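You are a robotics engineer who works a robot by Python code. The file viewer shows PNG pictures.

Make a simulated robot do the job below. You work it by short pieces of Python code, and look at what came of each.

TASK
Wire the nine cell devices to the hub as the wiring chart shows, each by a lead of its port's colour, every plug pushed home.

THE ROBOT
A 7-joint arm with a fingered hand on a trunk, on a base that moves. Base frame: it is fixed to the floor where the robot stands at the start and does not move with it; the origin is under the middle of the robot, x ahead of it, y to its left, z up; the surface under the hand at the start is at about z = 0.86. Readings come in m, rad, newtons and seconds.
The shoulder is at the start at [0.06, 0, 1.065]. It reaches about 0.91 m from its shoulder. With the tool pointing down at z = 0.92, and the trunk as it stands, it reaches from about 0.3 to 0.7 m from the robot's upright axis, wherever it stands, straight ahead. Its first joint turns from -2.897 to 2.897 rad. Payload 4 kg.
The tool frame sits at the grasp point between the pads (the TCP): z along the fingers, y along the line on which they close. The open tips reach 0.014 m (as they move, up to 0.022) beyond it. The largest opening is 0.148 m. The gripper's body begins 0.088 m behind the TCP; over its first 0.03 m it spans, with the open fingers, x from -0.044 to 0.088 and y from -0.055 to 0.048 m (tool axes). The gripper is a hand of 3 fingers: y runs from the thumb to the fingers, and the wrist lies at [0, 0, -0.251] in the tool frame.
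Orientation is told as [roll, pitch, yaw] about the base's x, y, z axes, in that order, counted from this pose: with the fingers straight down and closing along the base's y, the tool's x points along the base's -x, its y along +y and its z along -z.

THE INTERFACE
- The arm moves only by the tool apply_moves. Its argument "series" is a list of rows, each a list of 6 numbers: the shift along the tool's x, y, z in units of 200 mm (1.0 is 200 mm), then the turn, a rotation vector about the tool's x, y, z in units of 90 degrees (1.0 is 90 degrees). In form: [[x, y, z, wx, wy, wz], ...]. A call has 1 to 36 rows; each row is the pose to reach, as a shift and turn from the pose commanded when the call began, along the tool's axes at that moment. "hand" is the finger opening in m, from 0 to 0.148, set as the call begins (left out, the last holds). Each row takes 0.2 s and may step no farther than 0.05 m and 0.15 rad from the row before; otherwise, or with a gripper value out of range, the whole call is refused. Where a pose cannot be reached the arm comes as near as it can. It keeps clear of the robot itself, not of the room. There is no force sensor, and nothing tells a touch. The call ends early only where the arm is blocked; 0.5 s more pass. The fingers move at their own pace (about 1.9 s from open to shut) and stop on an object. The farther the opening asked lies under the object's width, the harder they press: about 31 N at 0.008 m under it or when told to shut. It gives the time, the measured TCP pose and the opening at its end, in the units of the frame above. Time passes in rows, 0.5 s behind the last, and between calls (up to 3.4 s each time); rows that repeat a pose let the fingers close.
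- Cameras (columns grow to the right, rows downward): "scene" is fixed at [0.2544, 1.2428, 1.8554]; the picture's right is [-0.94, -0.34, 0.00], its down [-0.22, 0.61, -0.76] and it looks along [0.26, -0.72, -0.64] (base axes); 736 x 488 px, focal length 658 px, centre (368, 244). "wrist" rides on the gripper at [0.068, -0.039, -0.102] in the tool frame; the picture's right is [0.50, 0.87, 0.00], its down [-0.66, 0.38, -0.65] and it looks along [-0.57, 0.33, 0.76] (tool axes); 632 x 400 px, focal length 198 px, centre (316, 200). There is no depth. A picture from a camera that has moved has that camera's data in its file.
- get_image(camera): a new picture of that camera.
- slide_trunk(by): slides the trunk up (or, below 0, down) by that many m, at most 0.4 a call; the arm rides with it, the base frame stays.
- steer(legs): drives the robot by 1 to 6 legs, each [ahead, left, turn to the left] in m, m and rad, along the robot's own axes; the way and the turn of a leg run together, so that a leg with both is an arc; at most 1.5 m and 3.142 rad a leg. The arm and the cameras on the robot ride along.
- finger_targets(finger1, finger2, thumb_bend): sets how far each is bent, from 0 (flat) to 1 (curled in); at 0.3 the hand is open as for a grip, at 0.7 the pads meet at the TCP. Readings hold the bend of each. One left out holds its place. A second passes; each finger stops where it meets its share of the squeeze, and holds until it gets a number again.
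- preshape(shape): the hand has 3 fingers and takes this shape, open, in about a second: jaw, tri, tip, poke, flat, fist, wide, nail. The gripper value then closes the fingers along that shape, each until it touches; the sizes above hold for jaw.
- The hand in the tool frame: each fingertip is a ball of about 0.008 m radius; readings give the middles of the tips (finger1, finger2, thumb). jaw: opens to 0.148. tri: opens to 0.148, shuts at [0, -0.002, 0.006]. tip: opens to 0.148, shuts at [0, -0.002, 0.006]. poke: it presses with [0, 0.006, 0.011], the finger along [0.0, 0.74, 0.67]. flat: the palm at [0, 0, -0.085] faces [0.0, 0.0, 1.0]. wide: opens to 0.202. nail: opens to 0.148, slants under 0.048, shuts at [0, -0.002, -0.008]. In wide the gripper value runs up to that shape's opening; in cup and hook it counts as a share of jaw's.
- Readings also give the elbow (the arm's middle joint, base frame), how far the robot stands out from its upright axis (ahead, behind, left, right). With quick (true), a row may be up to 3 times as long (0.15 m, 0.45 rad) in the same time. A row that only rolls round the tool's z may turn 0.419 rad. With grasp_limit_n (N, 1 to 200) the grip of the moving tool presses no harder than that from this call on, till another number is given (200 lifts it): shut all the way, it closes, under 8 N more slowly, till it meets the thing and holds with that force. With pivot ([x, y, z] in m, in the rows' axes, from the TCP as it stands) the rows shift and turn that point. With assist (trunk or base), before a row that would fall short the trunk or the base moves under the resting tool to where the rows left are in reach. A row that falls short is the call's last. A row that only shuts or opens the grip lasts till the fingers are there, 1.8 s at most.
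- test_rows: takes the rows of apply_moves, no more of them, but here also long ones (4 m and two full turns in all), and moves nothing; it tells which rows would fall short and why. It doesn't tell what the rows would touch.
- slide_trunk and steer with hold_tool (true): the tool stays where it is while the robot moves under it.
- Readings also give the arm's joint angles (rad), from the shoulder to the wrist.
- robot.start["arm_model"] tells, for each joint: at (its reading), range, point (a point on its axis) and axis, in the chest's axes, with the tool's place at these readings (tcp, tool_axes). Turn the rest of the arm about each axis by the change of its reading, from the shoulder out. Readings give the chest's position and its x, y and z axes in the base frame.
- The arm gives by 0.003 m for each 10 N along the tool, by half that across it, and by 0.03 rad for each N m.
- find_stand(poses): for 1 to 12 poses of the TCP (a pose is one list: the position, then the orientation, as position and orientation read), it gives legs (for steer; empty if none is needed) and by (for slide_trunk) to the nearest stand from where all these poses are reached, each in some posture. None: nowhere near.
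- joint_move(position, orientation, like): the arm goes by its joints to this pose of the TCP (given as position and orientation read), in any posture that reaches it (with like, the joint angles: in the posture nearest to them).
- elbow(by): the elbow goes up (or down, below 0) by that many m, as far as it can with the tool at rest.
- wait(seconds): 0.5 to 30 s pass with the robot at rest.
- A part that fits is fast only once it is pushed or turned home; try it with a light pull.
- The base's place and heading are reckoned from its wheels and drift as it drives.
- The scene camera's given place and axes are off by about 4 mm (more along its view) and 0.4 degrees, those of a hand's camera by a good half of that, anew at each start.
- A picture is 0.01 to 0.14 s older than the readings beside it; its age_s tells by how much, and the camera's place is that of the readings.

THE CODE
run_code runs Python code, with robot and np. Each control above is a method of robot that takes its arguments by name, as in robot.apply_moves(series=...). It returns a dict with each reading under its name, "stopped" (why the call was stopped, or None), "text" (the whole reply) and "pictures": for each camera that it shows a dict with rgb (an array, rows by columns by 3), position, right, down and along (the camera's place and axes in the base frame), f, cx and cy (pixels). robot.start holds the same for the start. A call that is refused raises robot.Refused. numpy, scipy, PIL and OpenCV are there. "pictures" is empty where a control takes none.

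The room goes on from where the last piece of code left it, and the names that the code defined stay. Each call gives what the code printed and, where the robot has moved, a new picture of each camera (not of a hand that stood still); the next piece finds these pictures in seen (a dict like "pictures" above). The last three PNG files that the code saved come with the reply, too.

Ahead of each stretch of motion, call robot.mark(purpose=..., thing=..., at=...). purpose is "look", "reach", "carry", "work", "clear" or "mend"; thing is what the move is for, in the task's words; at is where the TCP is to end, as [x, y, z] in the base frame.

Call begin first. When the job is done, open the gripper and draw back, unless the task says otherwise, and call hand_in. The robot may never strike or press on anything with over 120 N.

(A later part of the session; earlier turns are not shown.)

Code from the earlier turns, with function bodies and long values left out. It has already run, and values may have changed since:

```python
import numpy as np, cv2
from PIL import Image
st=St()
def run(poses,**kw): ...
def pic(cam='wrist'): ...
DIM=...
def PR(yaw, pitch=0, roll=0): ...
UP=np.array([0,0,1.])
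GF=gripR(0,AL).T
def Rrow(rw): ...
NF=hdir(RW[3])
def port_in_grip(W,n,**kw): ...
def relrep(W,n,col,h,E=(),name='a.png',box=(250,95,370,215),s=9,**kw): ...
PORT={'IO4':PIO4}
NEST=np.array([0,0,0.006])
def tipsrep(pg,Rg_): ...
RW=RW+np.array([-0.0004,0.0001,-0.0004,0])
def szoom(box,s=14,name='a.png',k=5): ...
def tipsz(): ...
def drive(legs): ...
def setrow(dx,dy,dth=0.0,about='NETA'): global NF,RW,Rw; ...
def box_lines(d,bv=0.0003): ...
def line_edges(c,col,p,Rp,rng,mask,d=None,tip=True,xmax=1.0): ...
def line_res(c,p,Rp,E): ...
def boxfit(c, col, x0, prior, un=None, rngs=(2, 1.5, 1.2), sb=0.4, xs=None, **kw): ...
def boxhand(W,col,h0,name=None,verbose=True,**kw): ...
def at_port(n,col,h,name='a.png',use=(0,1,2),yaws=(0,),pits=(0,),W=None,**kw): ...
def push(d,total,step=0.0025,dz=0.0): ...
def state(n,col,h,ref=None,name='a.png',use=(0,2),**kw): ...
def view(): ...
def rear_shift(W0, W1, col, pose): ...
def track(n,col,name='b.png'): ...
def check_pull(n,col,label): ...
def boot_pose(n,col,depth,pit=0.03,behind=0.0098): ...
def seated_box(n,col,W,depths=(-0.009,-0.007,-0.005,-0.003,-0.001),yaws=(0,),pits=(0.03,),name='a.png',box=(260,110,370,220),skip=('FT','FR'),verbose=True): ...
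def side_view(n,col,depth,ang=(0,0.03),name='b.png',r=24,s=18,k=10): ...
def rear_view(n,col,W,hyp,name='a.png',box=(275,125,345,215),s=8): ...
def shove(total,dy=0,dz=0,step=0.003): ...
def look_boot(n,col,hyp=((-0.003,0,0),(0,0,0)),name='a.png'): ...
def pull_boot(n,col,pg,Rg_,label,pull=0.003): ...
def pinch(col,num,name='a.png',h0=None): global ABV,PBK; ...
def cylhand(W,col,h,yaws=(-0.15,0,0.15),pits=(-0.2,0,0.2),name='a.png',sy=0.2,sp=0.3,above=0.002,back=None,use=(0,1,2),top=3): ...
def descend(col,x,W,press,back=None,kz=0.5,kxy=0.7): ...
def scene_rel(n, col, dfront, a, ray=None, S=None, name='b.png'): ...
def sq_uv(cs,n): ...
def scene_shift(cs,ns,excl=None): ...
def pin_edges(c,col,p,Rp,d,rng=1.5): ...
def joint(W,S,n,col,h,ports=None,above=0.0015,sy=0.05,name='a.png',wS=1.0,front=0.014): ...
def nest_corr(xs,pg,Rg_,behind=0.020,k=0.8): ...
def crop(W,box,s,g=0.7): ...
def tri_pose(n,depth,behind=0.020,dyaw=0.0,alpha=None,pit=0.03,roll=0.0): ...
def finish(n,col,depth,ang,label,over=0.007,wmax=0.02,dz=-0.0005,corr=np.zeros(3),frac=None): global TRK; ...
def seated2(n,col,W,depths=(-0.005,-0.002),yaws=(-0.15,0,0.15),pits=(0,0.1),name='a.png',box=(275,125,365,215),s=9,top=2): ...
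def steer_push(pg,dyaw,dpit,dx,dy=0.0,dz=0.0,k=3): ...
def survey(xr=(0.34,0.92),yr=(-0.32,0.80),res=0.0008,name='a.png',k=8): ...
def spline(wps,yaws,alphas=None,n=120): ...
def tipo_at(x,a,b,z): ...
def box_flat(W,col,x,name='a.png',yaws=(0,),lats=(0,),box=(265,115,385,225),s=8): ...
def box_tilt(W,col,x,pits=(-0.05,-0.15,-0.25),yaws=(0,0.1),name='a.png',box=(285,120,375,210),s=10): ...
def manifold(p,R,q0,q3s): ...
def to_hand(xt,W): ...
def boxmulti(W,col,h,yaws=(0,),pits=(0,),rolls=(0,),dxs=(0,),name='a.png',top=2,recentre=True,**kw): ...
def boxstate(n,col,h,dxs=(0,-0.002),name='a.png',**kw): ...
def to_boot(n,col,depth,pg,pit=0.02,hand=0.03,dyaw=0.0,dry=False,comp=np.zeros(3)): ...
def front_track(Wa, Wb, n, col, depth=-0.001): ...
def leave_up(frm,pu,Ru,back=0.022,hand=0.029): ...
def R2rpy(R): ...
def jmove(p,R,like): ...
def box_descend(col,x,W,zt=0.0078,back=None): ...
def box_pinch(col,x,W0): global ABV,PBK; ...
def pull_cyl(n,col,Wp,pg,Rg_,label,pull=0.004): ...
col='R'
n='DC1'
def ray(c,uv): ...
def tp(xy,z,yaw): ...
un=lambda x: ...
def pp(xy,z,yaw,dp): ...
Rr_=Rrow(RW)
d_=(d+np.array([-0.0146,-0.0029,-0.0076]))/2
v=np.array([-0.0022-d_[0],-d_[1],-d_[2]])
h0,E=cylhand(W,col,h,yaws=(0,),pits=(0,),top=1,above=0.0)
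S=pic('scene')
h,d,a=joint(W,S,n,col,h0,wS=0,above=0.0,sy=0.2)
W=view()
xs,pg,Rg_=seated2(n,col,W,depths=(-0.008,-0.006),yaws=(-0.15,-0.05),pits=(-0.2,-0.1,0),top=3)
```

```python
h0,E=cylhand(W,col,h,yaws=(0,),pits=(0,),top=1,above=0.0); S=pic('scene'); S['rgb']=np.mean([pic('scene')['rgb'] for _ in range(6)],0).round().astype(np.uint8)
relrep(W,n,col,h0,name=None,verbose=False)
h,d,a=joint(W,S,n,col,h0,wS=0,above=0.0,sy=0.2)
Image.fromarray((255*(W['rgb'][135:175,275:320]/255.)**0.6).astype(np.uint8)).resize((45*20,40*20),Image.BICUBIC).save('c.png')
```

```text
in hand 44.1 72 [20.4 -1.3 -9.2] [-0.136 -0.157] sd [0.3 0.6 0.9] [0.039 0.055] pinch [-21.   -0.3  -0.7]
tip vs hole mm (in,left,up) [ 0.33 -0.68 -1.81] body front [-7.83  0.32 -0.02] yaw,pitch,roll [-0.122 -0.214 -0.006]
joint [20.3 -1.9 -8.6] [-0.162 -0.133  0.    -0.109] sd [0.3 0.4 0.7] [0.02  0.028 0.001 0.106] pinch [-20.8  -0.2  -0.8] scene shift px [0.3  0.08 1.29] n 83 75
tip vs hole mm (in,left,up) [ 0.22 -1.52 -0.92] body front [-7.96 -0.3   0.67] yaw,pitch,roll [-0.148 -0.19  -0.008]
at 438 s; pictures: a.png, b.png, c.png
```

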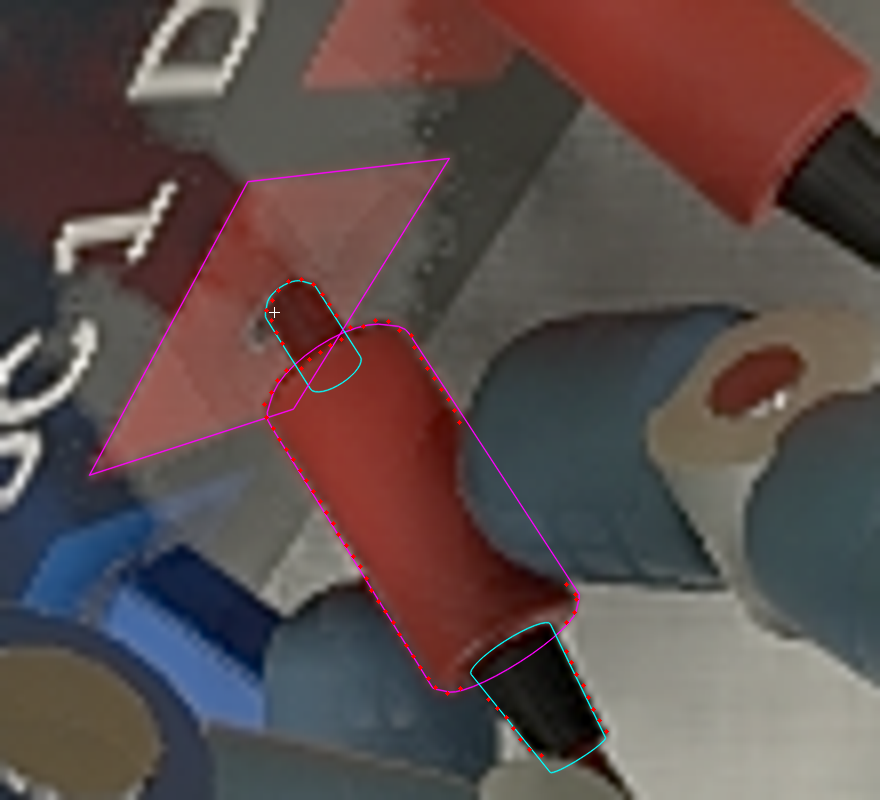

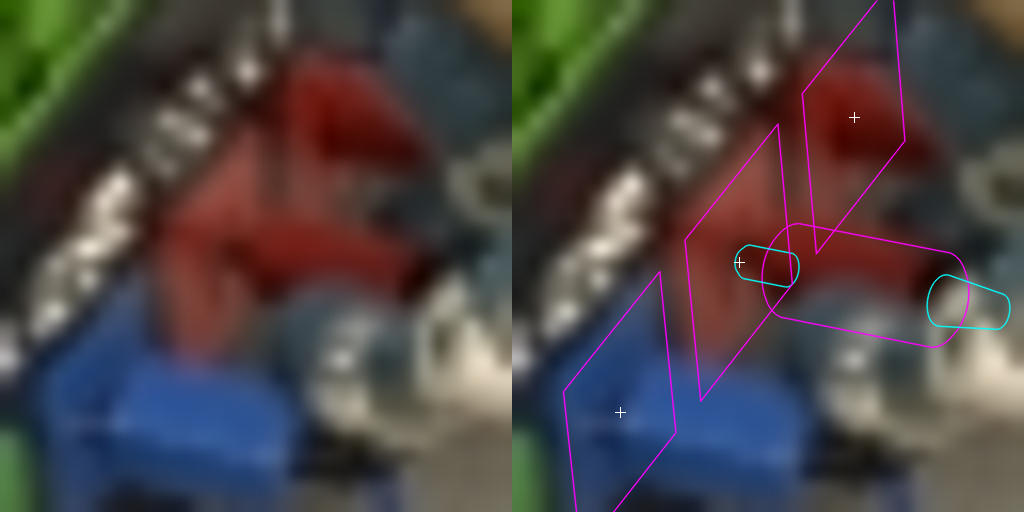

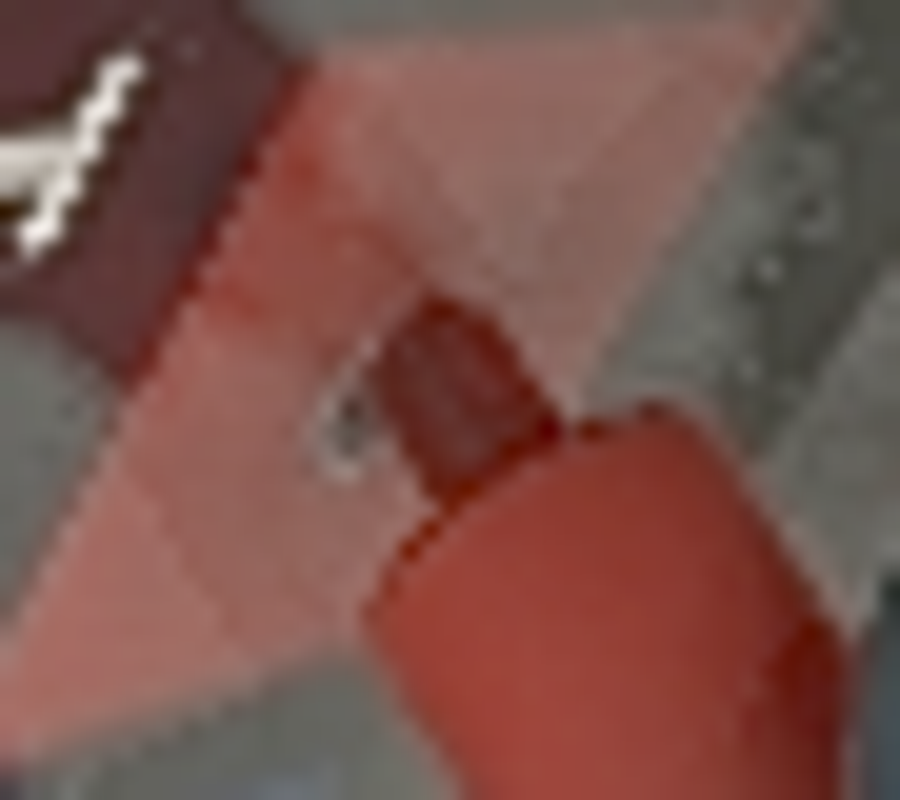

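```python
run([(st.p+Rr_@np.array(v)*1e-3,st.R) for v in ([0.2,1.0,1.0],[1.3,1.3,1.3],[2.3,1.1,1.1])]); tipsz()
W=view(); h0,E=cylhand(W,col,h,yaws=(0,),pits=(0,),top=1,above=0.0,name=None); relrep(W,n,col,h0,name=None,verbose=False)
xs,pg,Rg_=seated2(n,col,W,depths=(-0.008,-0.006),yaws=(-0.15,-0.05),pits=(-0.2,-0.1,0),top=2); tipsrep(pg,Rg_)
Image.fromarray((255*(W['rgb'][135:175,275:320]/255.)**0.6).astype(np.uint8)).resize((45*20,40*20),Image.BICUBIC).save('c.png')
```

```text
t 438.7 rows 3 err mm [-0.8 -0.2  0.6] rad [ 0.003  0.004 -0.003] q [0.545, 0.808, 0.593, 1.524, 2.32, -0.394, 0.466] 
tips [[-1.9, -10.7, -7.3], [0.7, 13.5, -6.4]] above table [44.1 44.9] [0.68, 0.67, 1.0]
in hand 37.6 70 [19.4 -0.6 -9.5] [-0.111 -0.152] sd [0.3 0.6 1. ] [0.04  0.058] pinch [-20.3  -0.2  -0.5]
tip vs hole mm (in,left,up) [ 1.13  0.94 -1.19] body front [-7.06  1.73  0.56] yaw,pitch,roll [-0.095 -0.21  -0.004]
DC1 front -7.0 yaw,pitch [-0.151 -0.138] sd 0.3 [0.028 0.041] n 72 score 48.9
DC1 front -7.0 yaw,pitch [-0.15  -0.138] sd 0.3 [0.027 0.04 ] n 72 score 47.9
tips vs port [[-28.1, -8.7, 3.9], [-25.8, 15.5, 4.7], [-71.4, 1.2, 27.0]] [0.68, 0.67, 1.0] 0.0357
at 439 s; pictures: scene, wrist, a.png, c.png
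```

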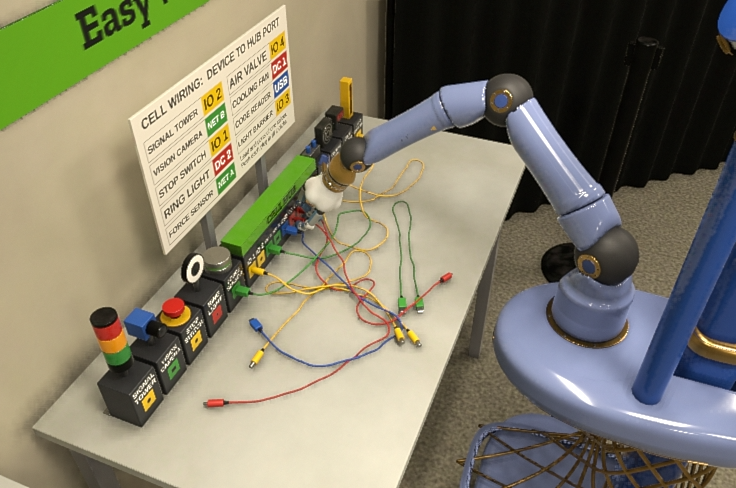

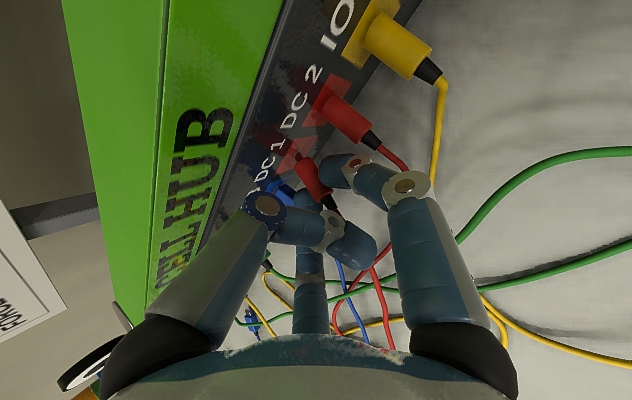

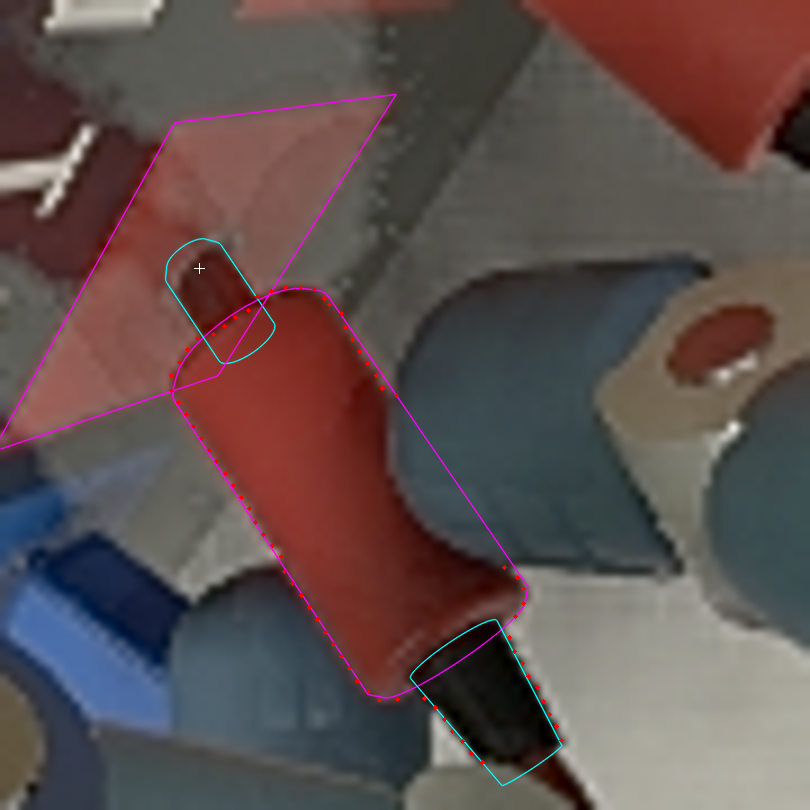

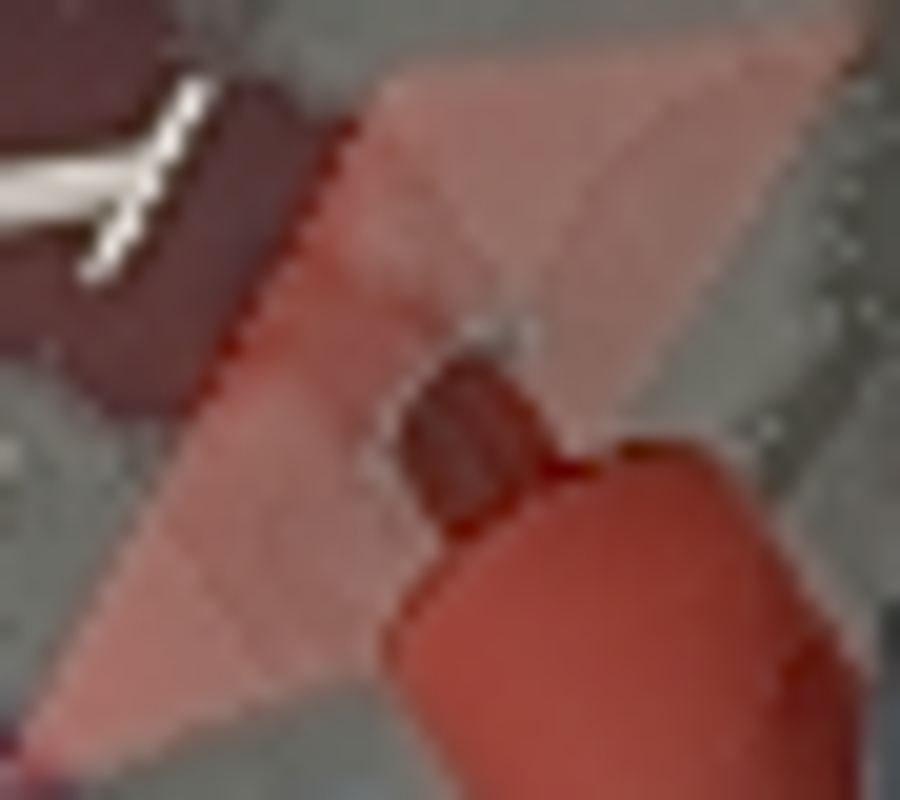

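```python
run([(st.p+Rr_@np.array(v)*1e-3,st.R) for v in ([0.2,-1.2,-1.6],[0.4,-2.4,-3.2],[0.7,-3.4,-4.5],[1.0,-3.4,-4.5])]); tipsz()
W=view(); h0,E=cylhand(W,col,h0,yaws=(0,0.1),pits=(0,0.15),top=1,above=0.0,name=None); relrep(W,n,col,h0,name=None,verbose=False)
xs,pg,Rg_=seated2(n,col,W,depths=(-0.008,-0.006),yaws=(-0.1,0.0),pits=(-0.1,0,0.1),top=2); tipsrep(pg,Rg_)
Image.fromarray((255*(W['rgb'][135:175,275:320]/255.)**0.6).astype(np.uint8)).resize((45*20,40*20),Image.BICUBIC).save('c.png')
```

```text
t 439.7 rows 4 err mm [-0.4  0.6  0.8] rad [ 0.002  0.008 -0.001] q [0.55, 0.82, 0.592, 1.517, 2.316, -0.389, 0.461] 
tips [[-1.9, -10.7, -7.3], [0.9, 12.3, -6.8]] above table [39.8 40.2] [0.68, 0.67, 1.0]
in hand 49.8 71 [18.6  1.5 -6.4] [0.018 0.005] sd [0.3 0.6 1. ] [0.035 0.054] pinch [-19.1  -0.4  -0.6]
tip vs hole mm (in,left,up) [ 2.22  1.   -1.59] body front [-6.18  0.69 -1.14] yaw,pitch,roll [ 0.036 -0.054  0.006]
DC1 front -6.2 yaw,pitch [-0.012  0.024] sd 0.3 [0.023 0.036] n 71 score 51.8
DC1 front -6.2 yaw,pitch [-0.024  0.042] sd 0.2 [0.021 0.033] n 71 score 51.3
tips vs port [[-26.5, -11.9, -1.0], [-24.1, 11.1, -0.5], [-69.8, -2.1, 22.1]] [0.68, 0.67, 1.0] 0.0355
at 440 s; pictures: scene, wrist, a.png, c.png
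```

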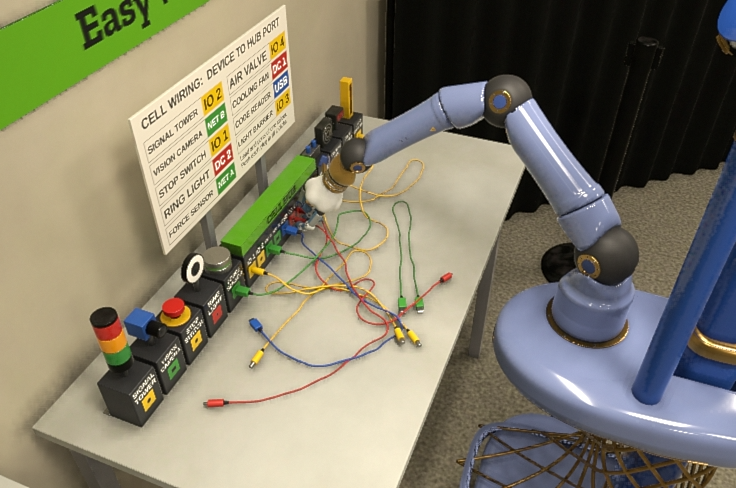

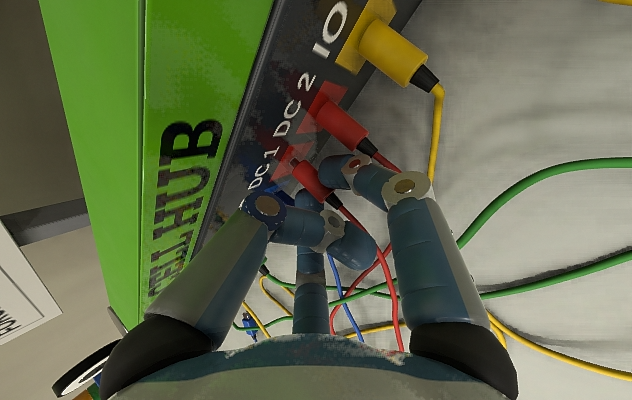

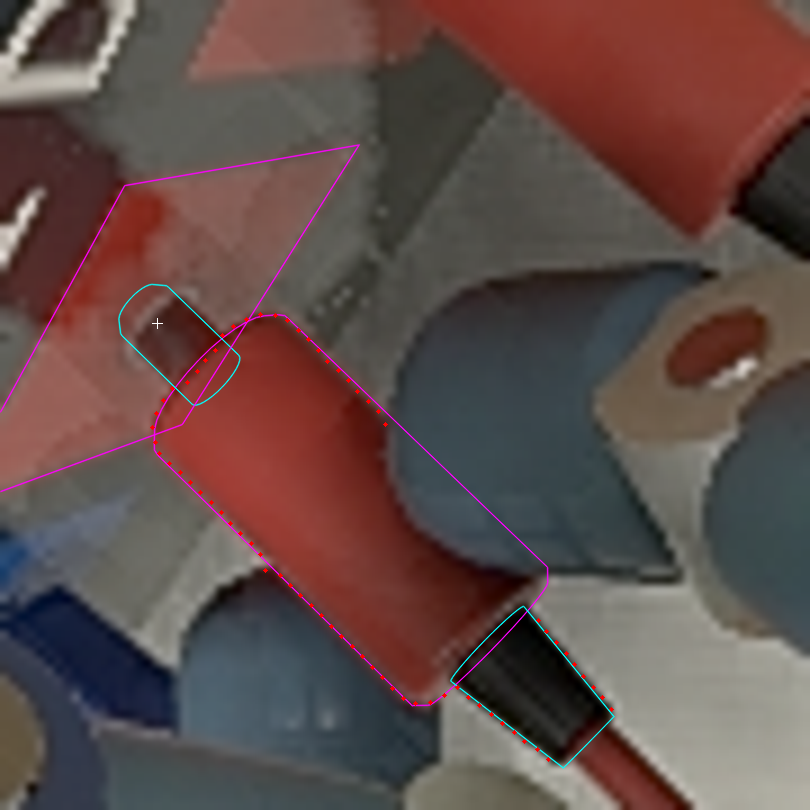

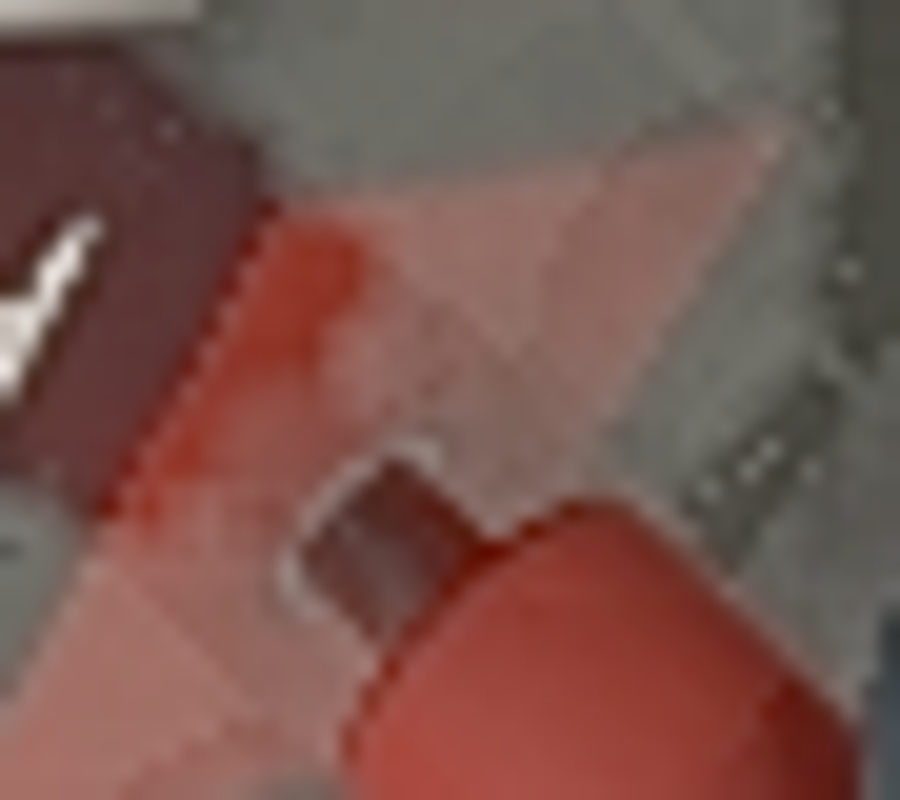

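```python
run([(st.p+Rr_@np.array(v)*1e-3,st.R) for v in ([1.4,0.2,0.2],[2.8,0.3,0.3],[4.0,0.3,0.3])]); tipsz()
W=view(); xs,pg,Rg_=seated2(n,col,W,depths=(-0.006,-0.004,-0.002),yaws=(-0.05,0.05),pits=(-0.05,0.05),top=2); tipsrep(pg,Rg_)
```

```text
t 440.7 rows 3 err mm [-2.7 -0.3  1.2] rad [ 0.003  0.004 -0.005] q [0.546, 0.827, 0.595, 1.503, 2.318, -0.4, 0.456] 
tips [[-2.5, -9.7, -9.0], [0.0, 13.1, -8.0]] above table [38.9 39.8] [0.68, 0.67, 1.0]
DC1 front -4.7 yaw,pitch [-0.109  0.155] sd 0.3 [0.031 0.042] n 62 score 52.5
DC1 front -4.8 yaw,pitch [-0.108  0.154] sd 0.3 [0.031 0.043] n 62 score 52.5
tips vs port [[-25.3, -10.8, -1.6], [-23.1, 12.0, -0.7], [-67.8, -1.9, 23.1]] [0.68, 0.67, 1.0] 0.0349
at 441 s; pictures: scene, wrist, a.png
```

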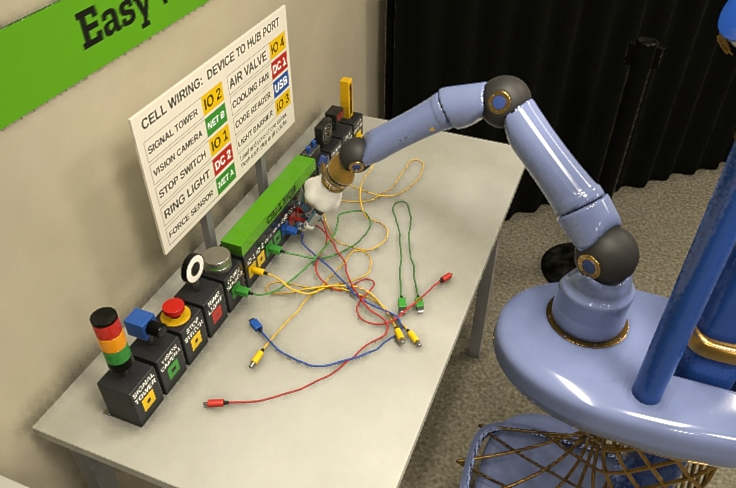

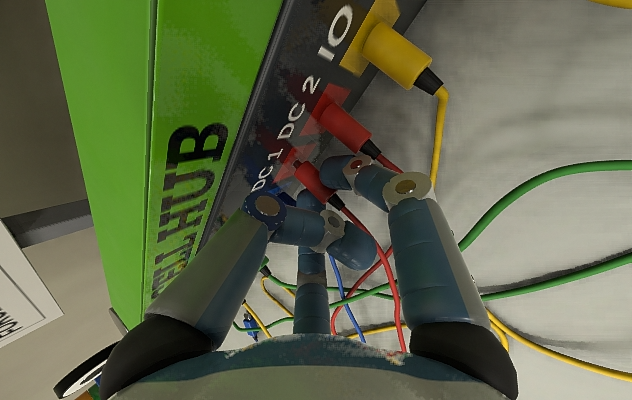

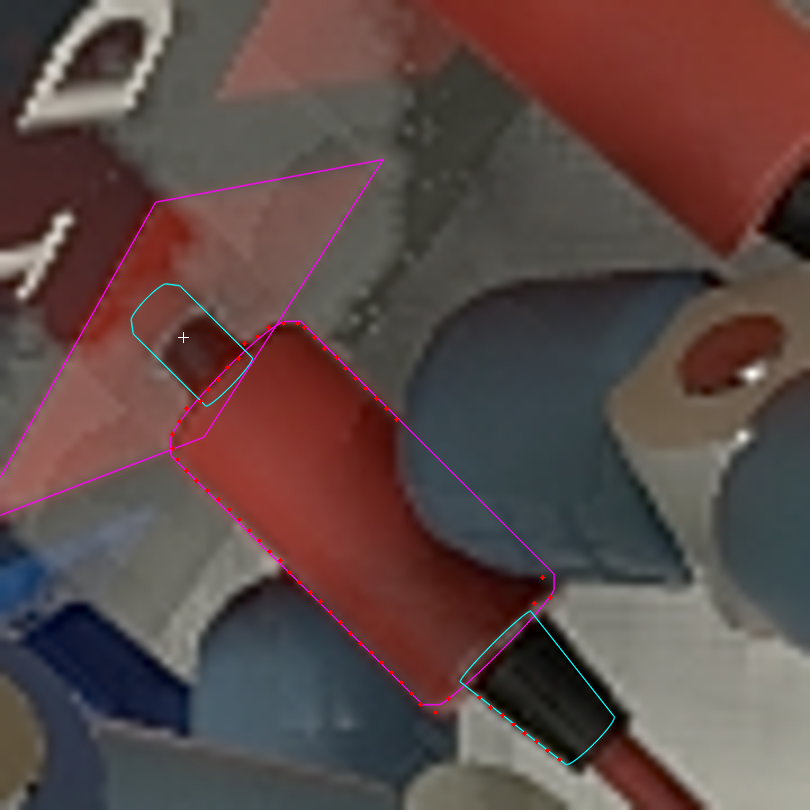

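```python
robot.mark(purpose='work',thing='shift the grip to the boot of the red plug',at=(PORT[n]-0.048*NF).tolist())
st.last=robot.finger_targets(finger1=0.642,finger2=0.642); tipsz()
W=view(); xs,pg,Rg_=seated2(n,col,W,depths=(-0.006,-0.004),yaws=(-0.1,0.0),pits=(0.0,0.1),top=2,name='b.png'); tipsrep(pg,Rg_)
if xs[0]>-0.0056:
    r=to_boot(n,col,xs[0],pg,pit=0.05,hand=0.026,comp=np.array([0,0.001,0]))
    W=view(); xs,pg,Rg_=seated2(n,col,W,depths=(-0.006,-0.004),yaws=(-0.1,0.0),pits=(0.0,0.1),top=2); tipsrep(pg,Rg_)
    print('hand',(-Rg_.T@pg*1e3).round(1),'lag',((-Rg_.T@pg-Rrow(RW).T@(st.p-PORT[n]))*1e3).round(1)); nest_corr(xs,pg,Rg_,behind=DIM[col]['L']+0.0085)
```

```text
tips [[-1.6, -13.1, -9.3], [2.8, 15.2, -6.4]] above table [36.8 39.5] [0.66, 0.66, 1.0]
DC1 front -5.5 yaw,pitch [-0.037  0.089] sd 0.2 [0.021 0.034] n 79 score 55.8
DC1 front -5.5 yaw,pitch [-0.037  0.088] sd 0.2 [0.021 0.034] n 79 score 55.6
tips vs port [[-22.2, -13.7, -3.0], [-18.0, 14.6, -0.3], [-66.7, -1.4, 20.9]] [0.66, 0.66, 1.0] 0.0359
every row is in reach
fingertips at the last pose, as now bent (base frame): [[0.806, 0.144, 0.893], [0.809, 0.171, 0.897], [0.758, 0.159, 0.882]]
t 444.8 rows 9 err mm [ 0.5  0.6 -0.5] rad [ 0.004 -0.    -0.002] q [1.077, 1.391, 1.14, 2.012, -0.049, -0.888, 1.965] 
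DC1 front -5.2 yaw,pitch [0.016 0.12 ] sd 0.9 [0.027 0.032] n 52 score 37.8
DC1 front -5.0 yaw,pitch [0.011 0.126] sd 0.9 [0.028 0.033] n 52 score 37.7
tips vs port [[-45.2, -17.1, -12.0], [-45.1, 18.6, -11.4], [-37.7, 1.2, 18.7]] [0.63, 0.63, 0.62] 0.0273
hand [-48.5   1.1  -0.5] lag [0.6 1.4 0.3]
nest off mm [-0.9  1.7  3. ]
at 445 s; pictures: scene, wrist, b.png, a.png
```

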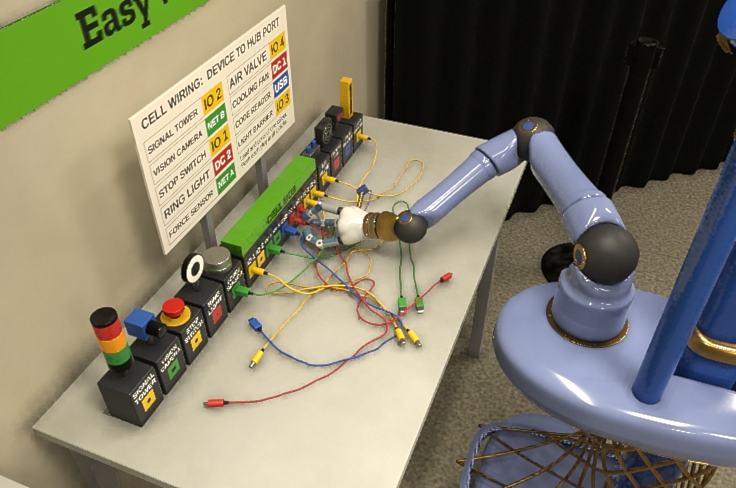

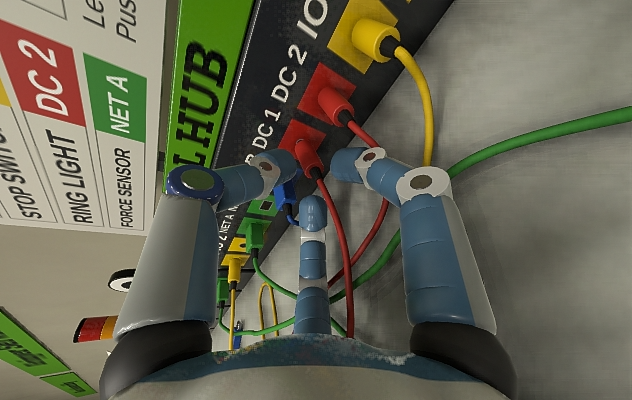

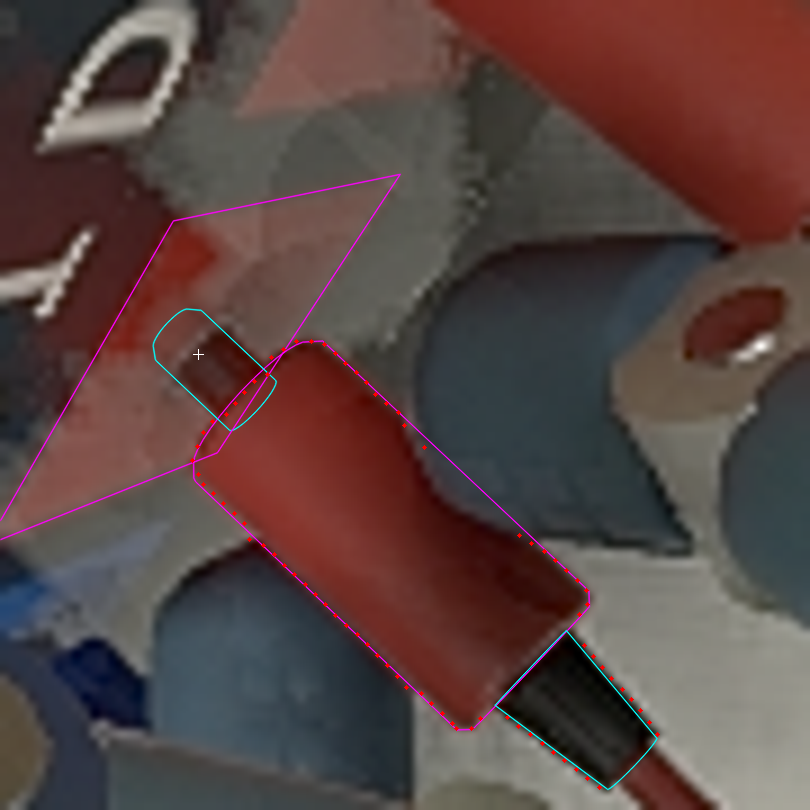

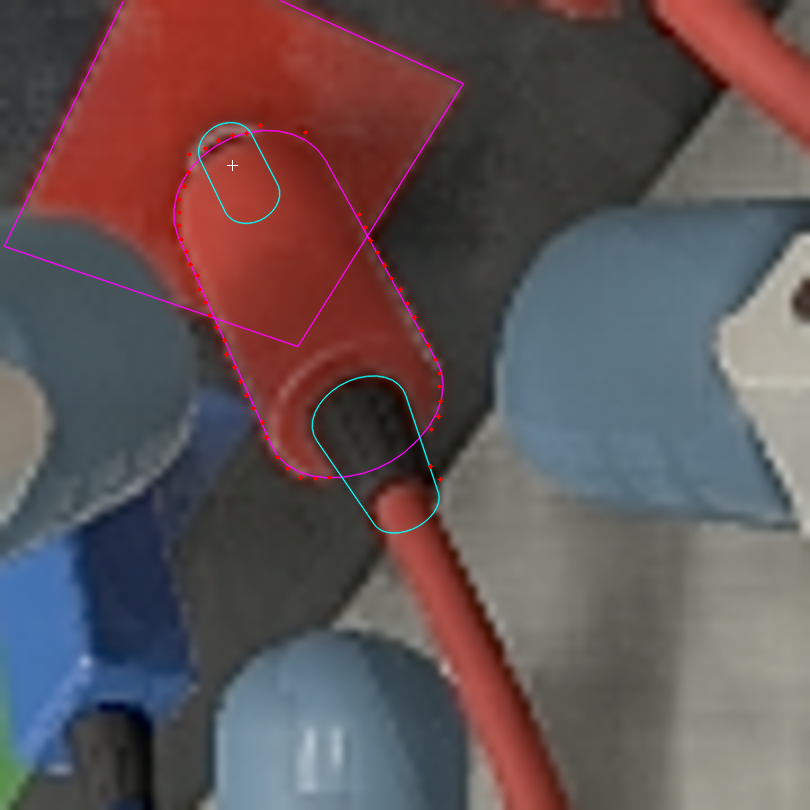

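```python
robot.mark(purpose='work',thing='push the red plug home in hub port DC 1',at=(st.p+0.015*NF).tolist())
run([(st.p+Rr_@np.array([0.0012,-0.001,-0.0005]),st.R)]*3,hand=0.0)
Wa=view(); pg,Rg_,_,_=port_in_grip(Wa,n,verbose=False); tipsrep(pg,Rg_); print('hand',(-Rg_.T@pg*1e3).round(1),'lag',((-Rg_.T@pg-Rrow(RW).T@(st.p-PORT[n]))*1e3).round(1))
rear_view(n,col,Wa,((-0.0053,0,0.12),(-0.0053,0,0.0)),name='a.png')
```

```text
t 445.9 rows 3 err mm [-0.4  0.1 -0.6] rad [ 0.004 -0.    -0.002] q [1.077, 1.391, 1.14, 2.005, -0.051, -0.881, 1.965] 
tips vs port [[-41.9, -10.1, -7.0], [-42.3, 10.2, -8.4], [-37.7, -0.8, 8.3]] [0.68, 0.68, 0.68] 0.0056
hand [-46.8  -0.4  -0.7] lag [1.2 1.  0.7]
at 446 s; pictures: scene, wrist, a.png
```

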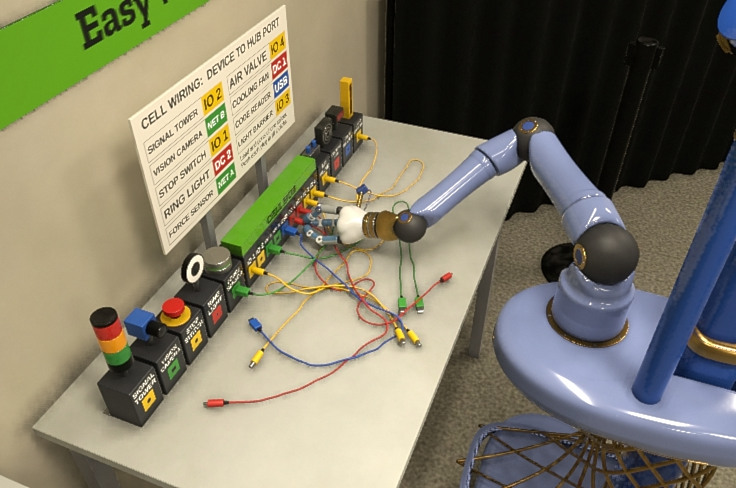

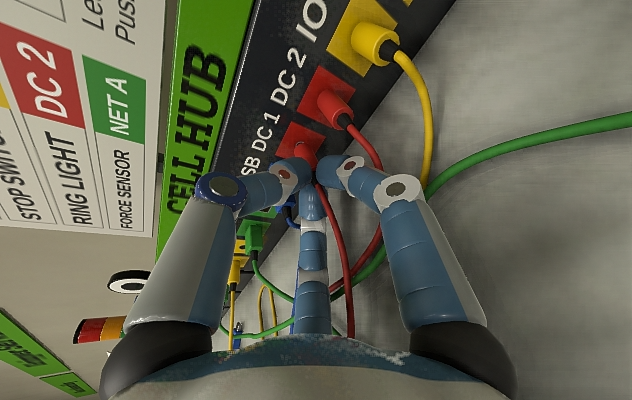

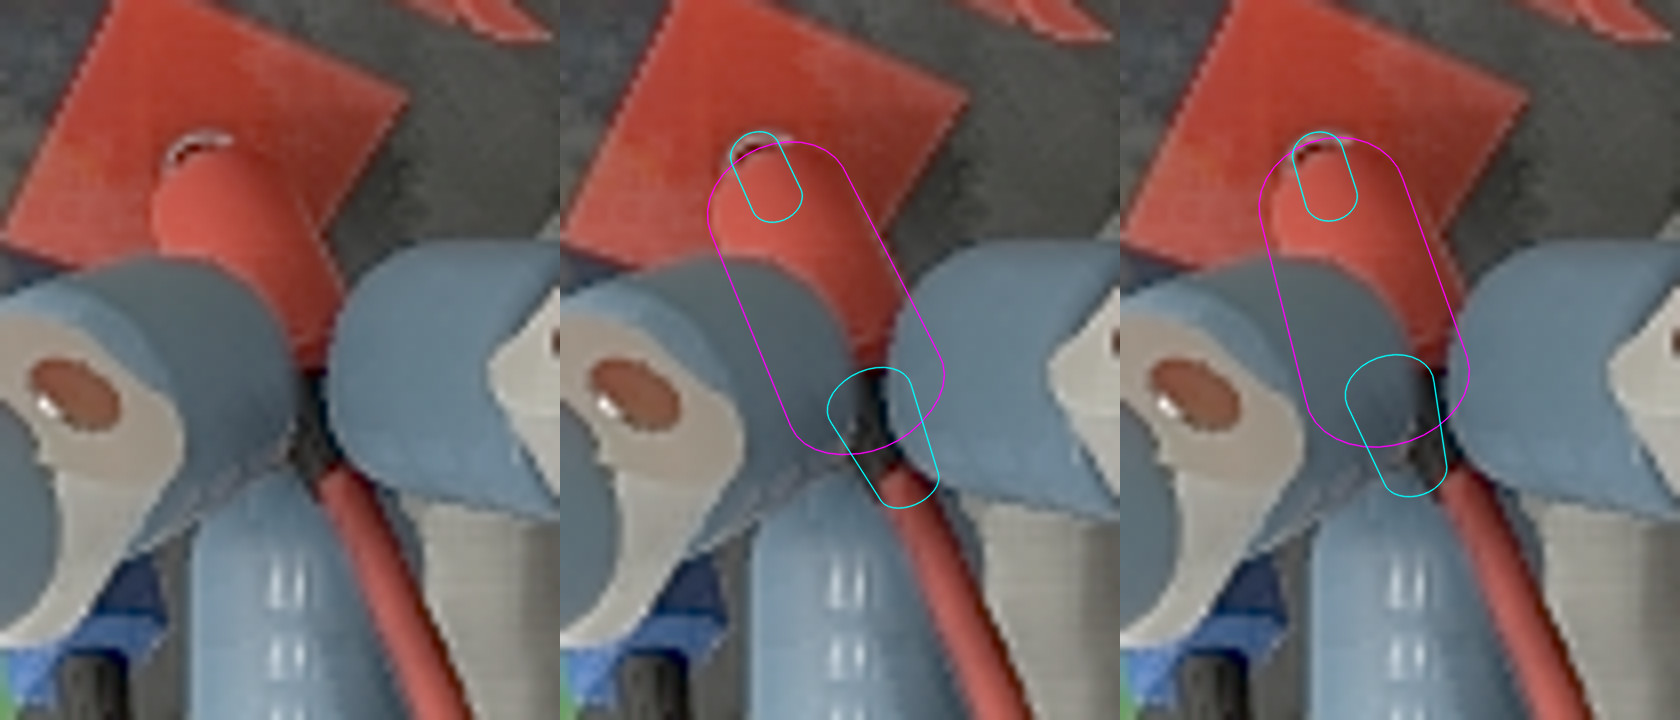

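```python
run([(st.p+Rr_@np.array(v)*1e-3,st.R) for v in ([0.7,0,2.2],[1.8,0,4.0],[4.5,0,4.3],[7.5,0,4.3],[10.5,0,4.3])])
Wb=view(); pg,Rg_,_,_=port_in_grip(Wb,n,verbose=False); tipsrep(pg,Rg_); print('hand',(-Rg_.T@pg*1e3).round(1),'lag',((-Rg_.T@pg-Rrow(RW).T@(st.p-PORT[n]))*1e3).round(1))
rear_view(n,col,Wb,((-0.003,0,0.0),(0,0,0.0)),name='a.png')
```

```text
t 447.5 rows 5 err mm [-8.2  0.9 -0.1] rad [-0.002  0.006 -0.001] q [1.068, 1.379, 1.141, 1.995, -0.03, -0.871, 1.958] 
tips vs port [[-41.1, -7.2, -2.9], [-41.6, 6.5, -0.1], [-42.4, -0.7, 0.5]] [0.7, 0.71, 0.7] 0.0
hand [-45.1  -0.3   2.9] lag [-7.6  1.1 -0.1]
at 448 s; pictures: scene, wrist, a.png
```

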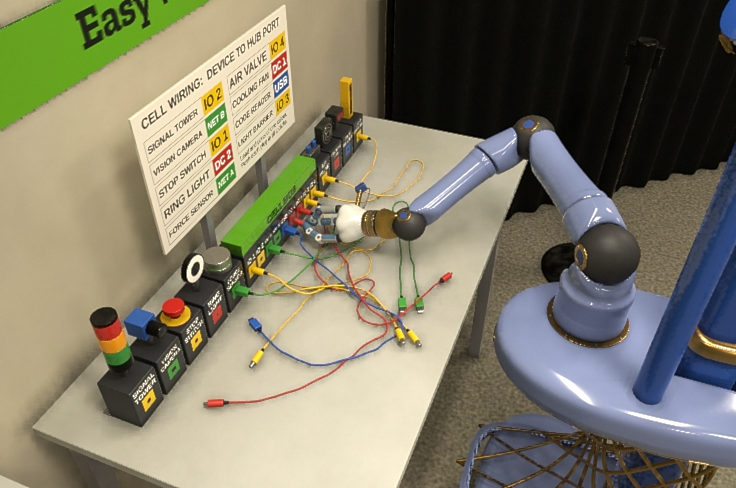

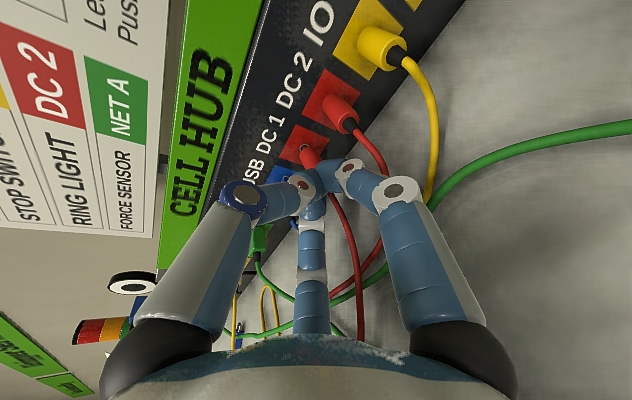

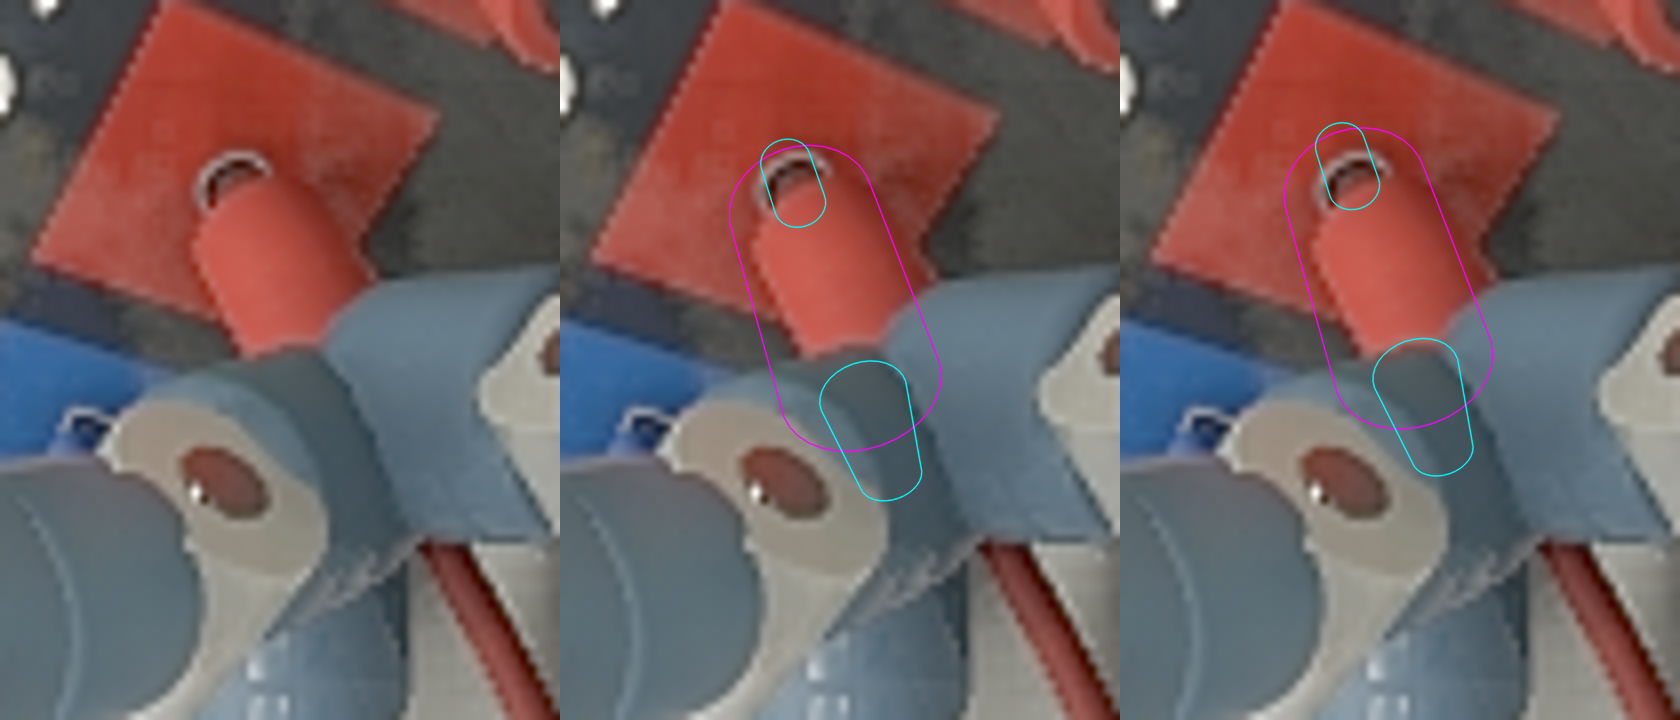

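```python
robot.mark(purpose='mend',thing='ease off the tilted red plug in DC 1',at=(st.p-0.01*NF).tolist())
run([(st.p+Rr_@np.array(v)*1e-3,st.R) for v in ([-5,0,0],[-9,0,0],[-10,0,0])],hand=0.026)
W=view(); xs,pg,Rg_=seated2(n,col,W,depths=(-0.006,-0.004),yaws=(-0.1,0.0),pits=(0.0,0.1,0.2),top=3); tipsrep(pg,Rg_)
print('hand',(-Rg_.T@pg*1e3).round(1),'lag',((-Rg_.T@pg-Rrow(RW).T@(st.p-PORT[n]))*1e3).round(1)); side_view(n,col,xs[0],(xs[1],xs[2]),r=20);
```

```text
t 448.9 rows 3 err mm [0.1 0.1 0.5] rad [-0.003 -0.001 -0.002] q [1.075, 1.381, 1.145, 2.011, -0.04, -0.883, 1.958] 
DC1 front -6.8 yaw,pitch [0.009 0.138] sd 1.0 [0.031 0.039] n 56 score 44.2
DC1 front -7.0 yaw,pitch [0.013 0.134] sd 1.0 [0.03  0.038] n 57 score 44.1
DC1 front -6.6 yaw,pitch [0.012 0.133] sd 1.0 [0.032 0.04 ] n 57 score 41.0
tips vs port [[-44.1, -17.8, -7.2], [-43.7, 18.5, -8.6], [-34.9, 0.8, 22.7]] [0.64, 0.63, 0.63] 0.026
hand [-46.5   0.3   3.8] lag [0.9 1.7 0.9]
at 449 s; pictures: scene, wrist, a.png, b.png
```

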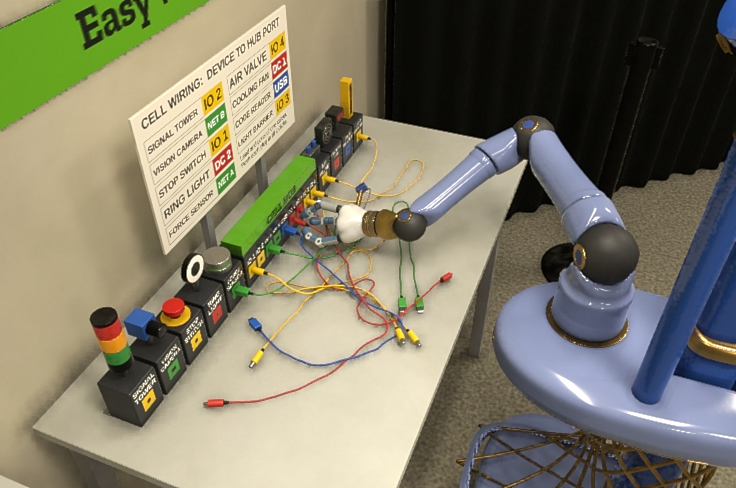

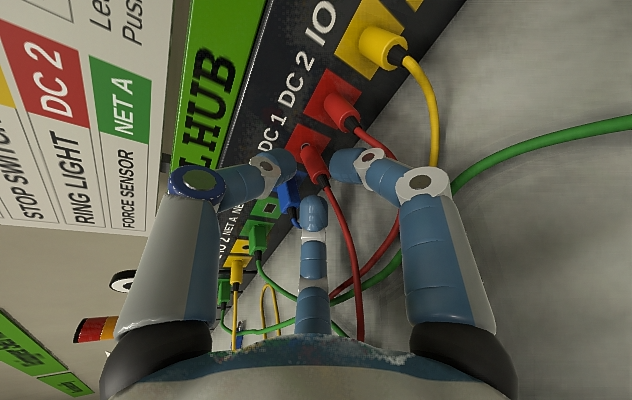

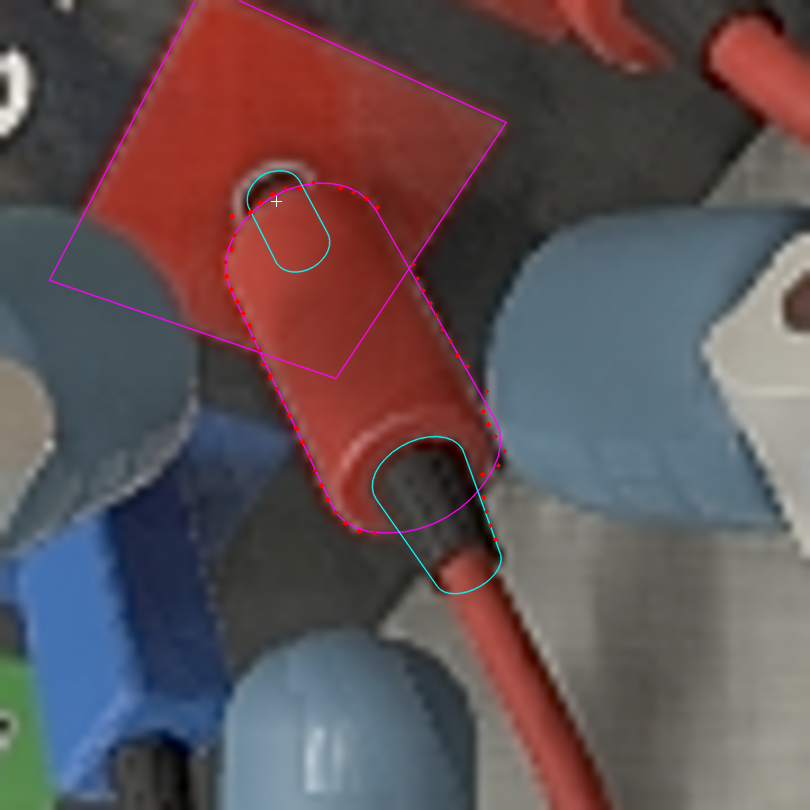

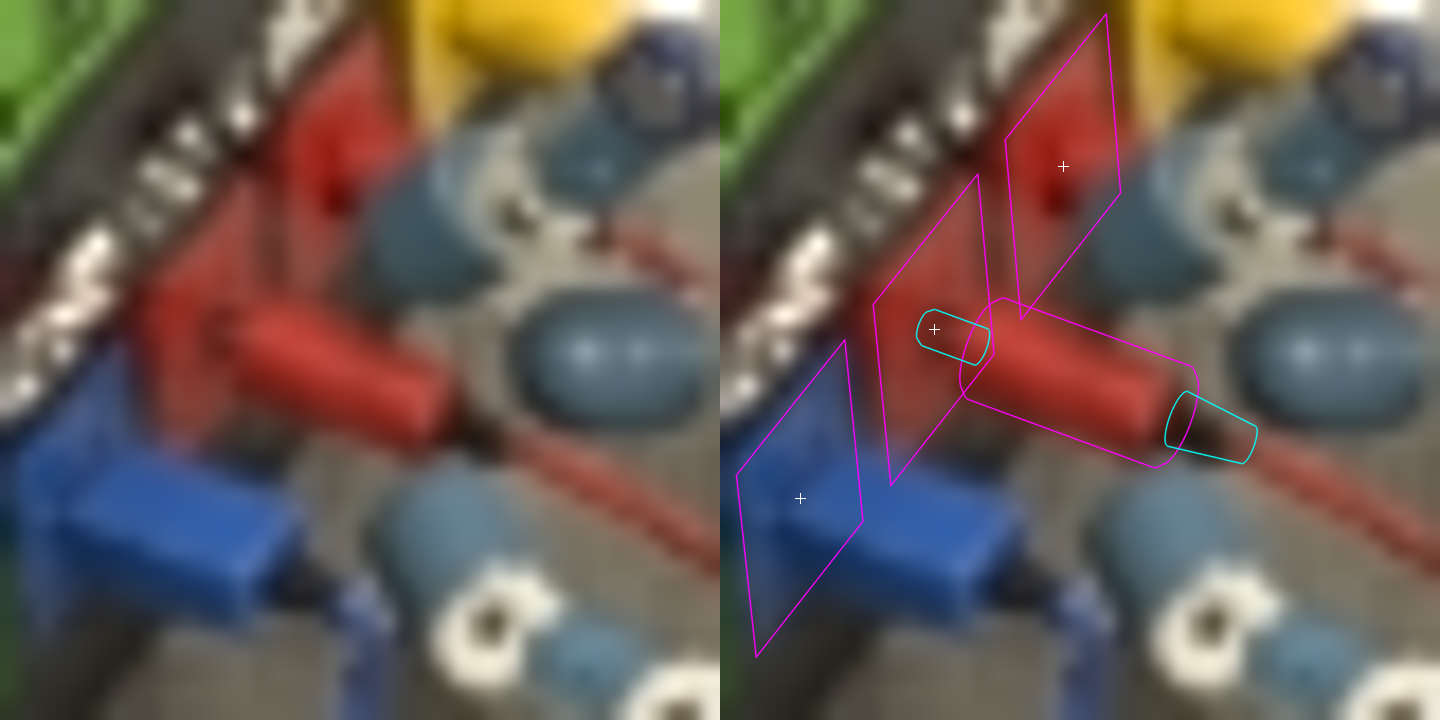

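```python
xs_=np.array([-0.0062,0.01,0.135]); nest=Rg_.T@(GF.T@NEST-pg); want=PR(xs_[1],xs_[2])@np.array([xs_[0]-0.0225,0,0]); v=want-nest+[0.0008,0,0]; print(nest,want,v)
robot.mark(purpose='work',thing='take the red plug in three fingers',at=(st.p+Rr_@v).tolist())
run([(st.p+Rr_@(v*f),st.R) for f in([0.1,0.5,0.6],[0.45,1,1],[0.85,1,1],[1,1,1])])
W=view(); xs,pg,Rg_=seated2(n,col,W,depths=(-0.007,-0.005),yaws=(-0.05,0.05),pits=(0.1,0.2),top=2); tipsrep(pg,Rg_)
print('hand',(-Rg_.T@pg*1e3).round(1),'lag',((-Rg_.T@pg-Rrow(RW).T@(st.p-PORT[n]))*1e3).round(1)); corr=nest_corr(xs,pg,Rg_,behind=0.0225)
```

```text
[-0.04069251  0.00031292  0.00232133] [-0.02843745 -0.00028438 -0.00386274] [ 0.01305506 -0.0005973  -0.00618407]
t 450.2 rows 4 err mm [-0.7 -1.2 -0.7] rad [-0.001  0.001 -0.004] q [1.052, 1.398, 1.14, 1.958, -0.044, -0.86, 1.958] 
DC1 front -6.9 yaw,pitch [0.016 0.13 ] sd 0.8 [0.028 0.032] n 59 score 47.6
DC1 front -6.9 yaw,pitch [0.016 0.13 ] sd 0.8 [0.027 0.031] n 59 score 47.5
tips vs port [[-30.7, -20.9, -16.3], [-31.8, 16.4, -14.2], [-23.0, -1.4, 17.1]] [0.62, 0.63, 0.63] 0.026
hand [-34.6  -1.8  -1.7] lag [-0.2  0.2  1.5]
nest off mm [ 0.3 -1.4  0.5]
at 450 s; pictures: scene, wrist, a.png
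```

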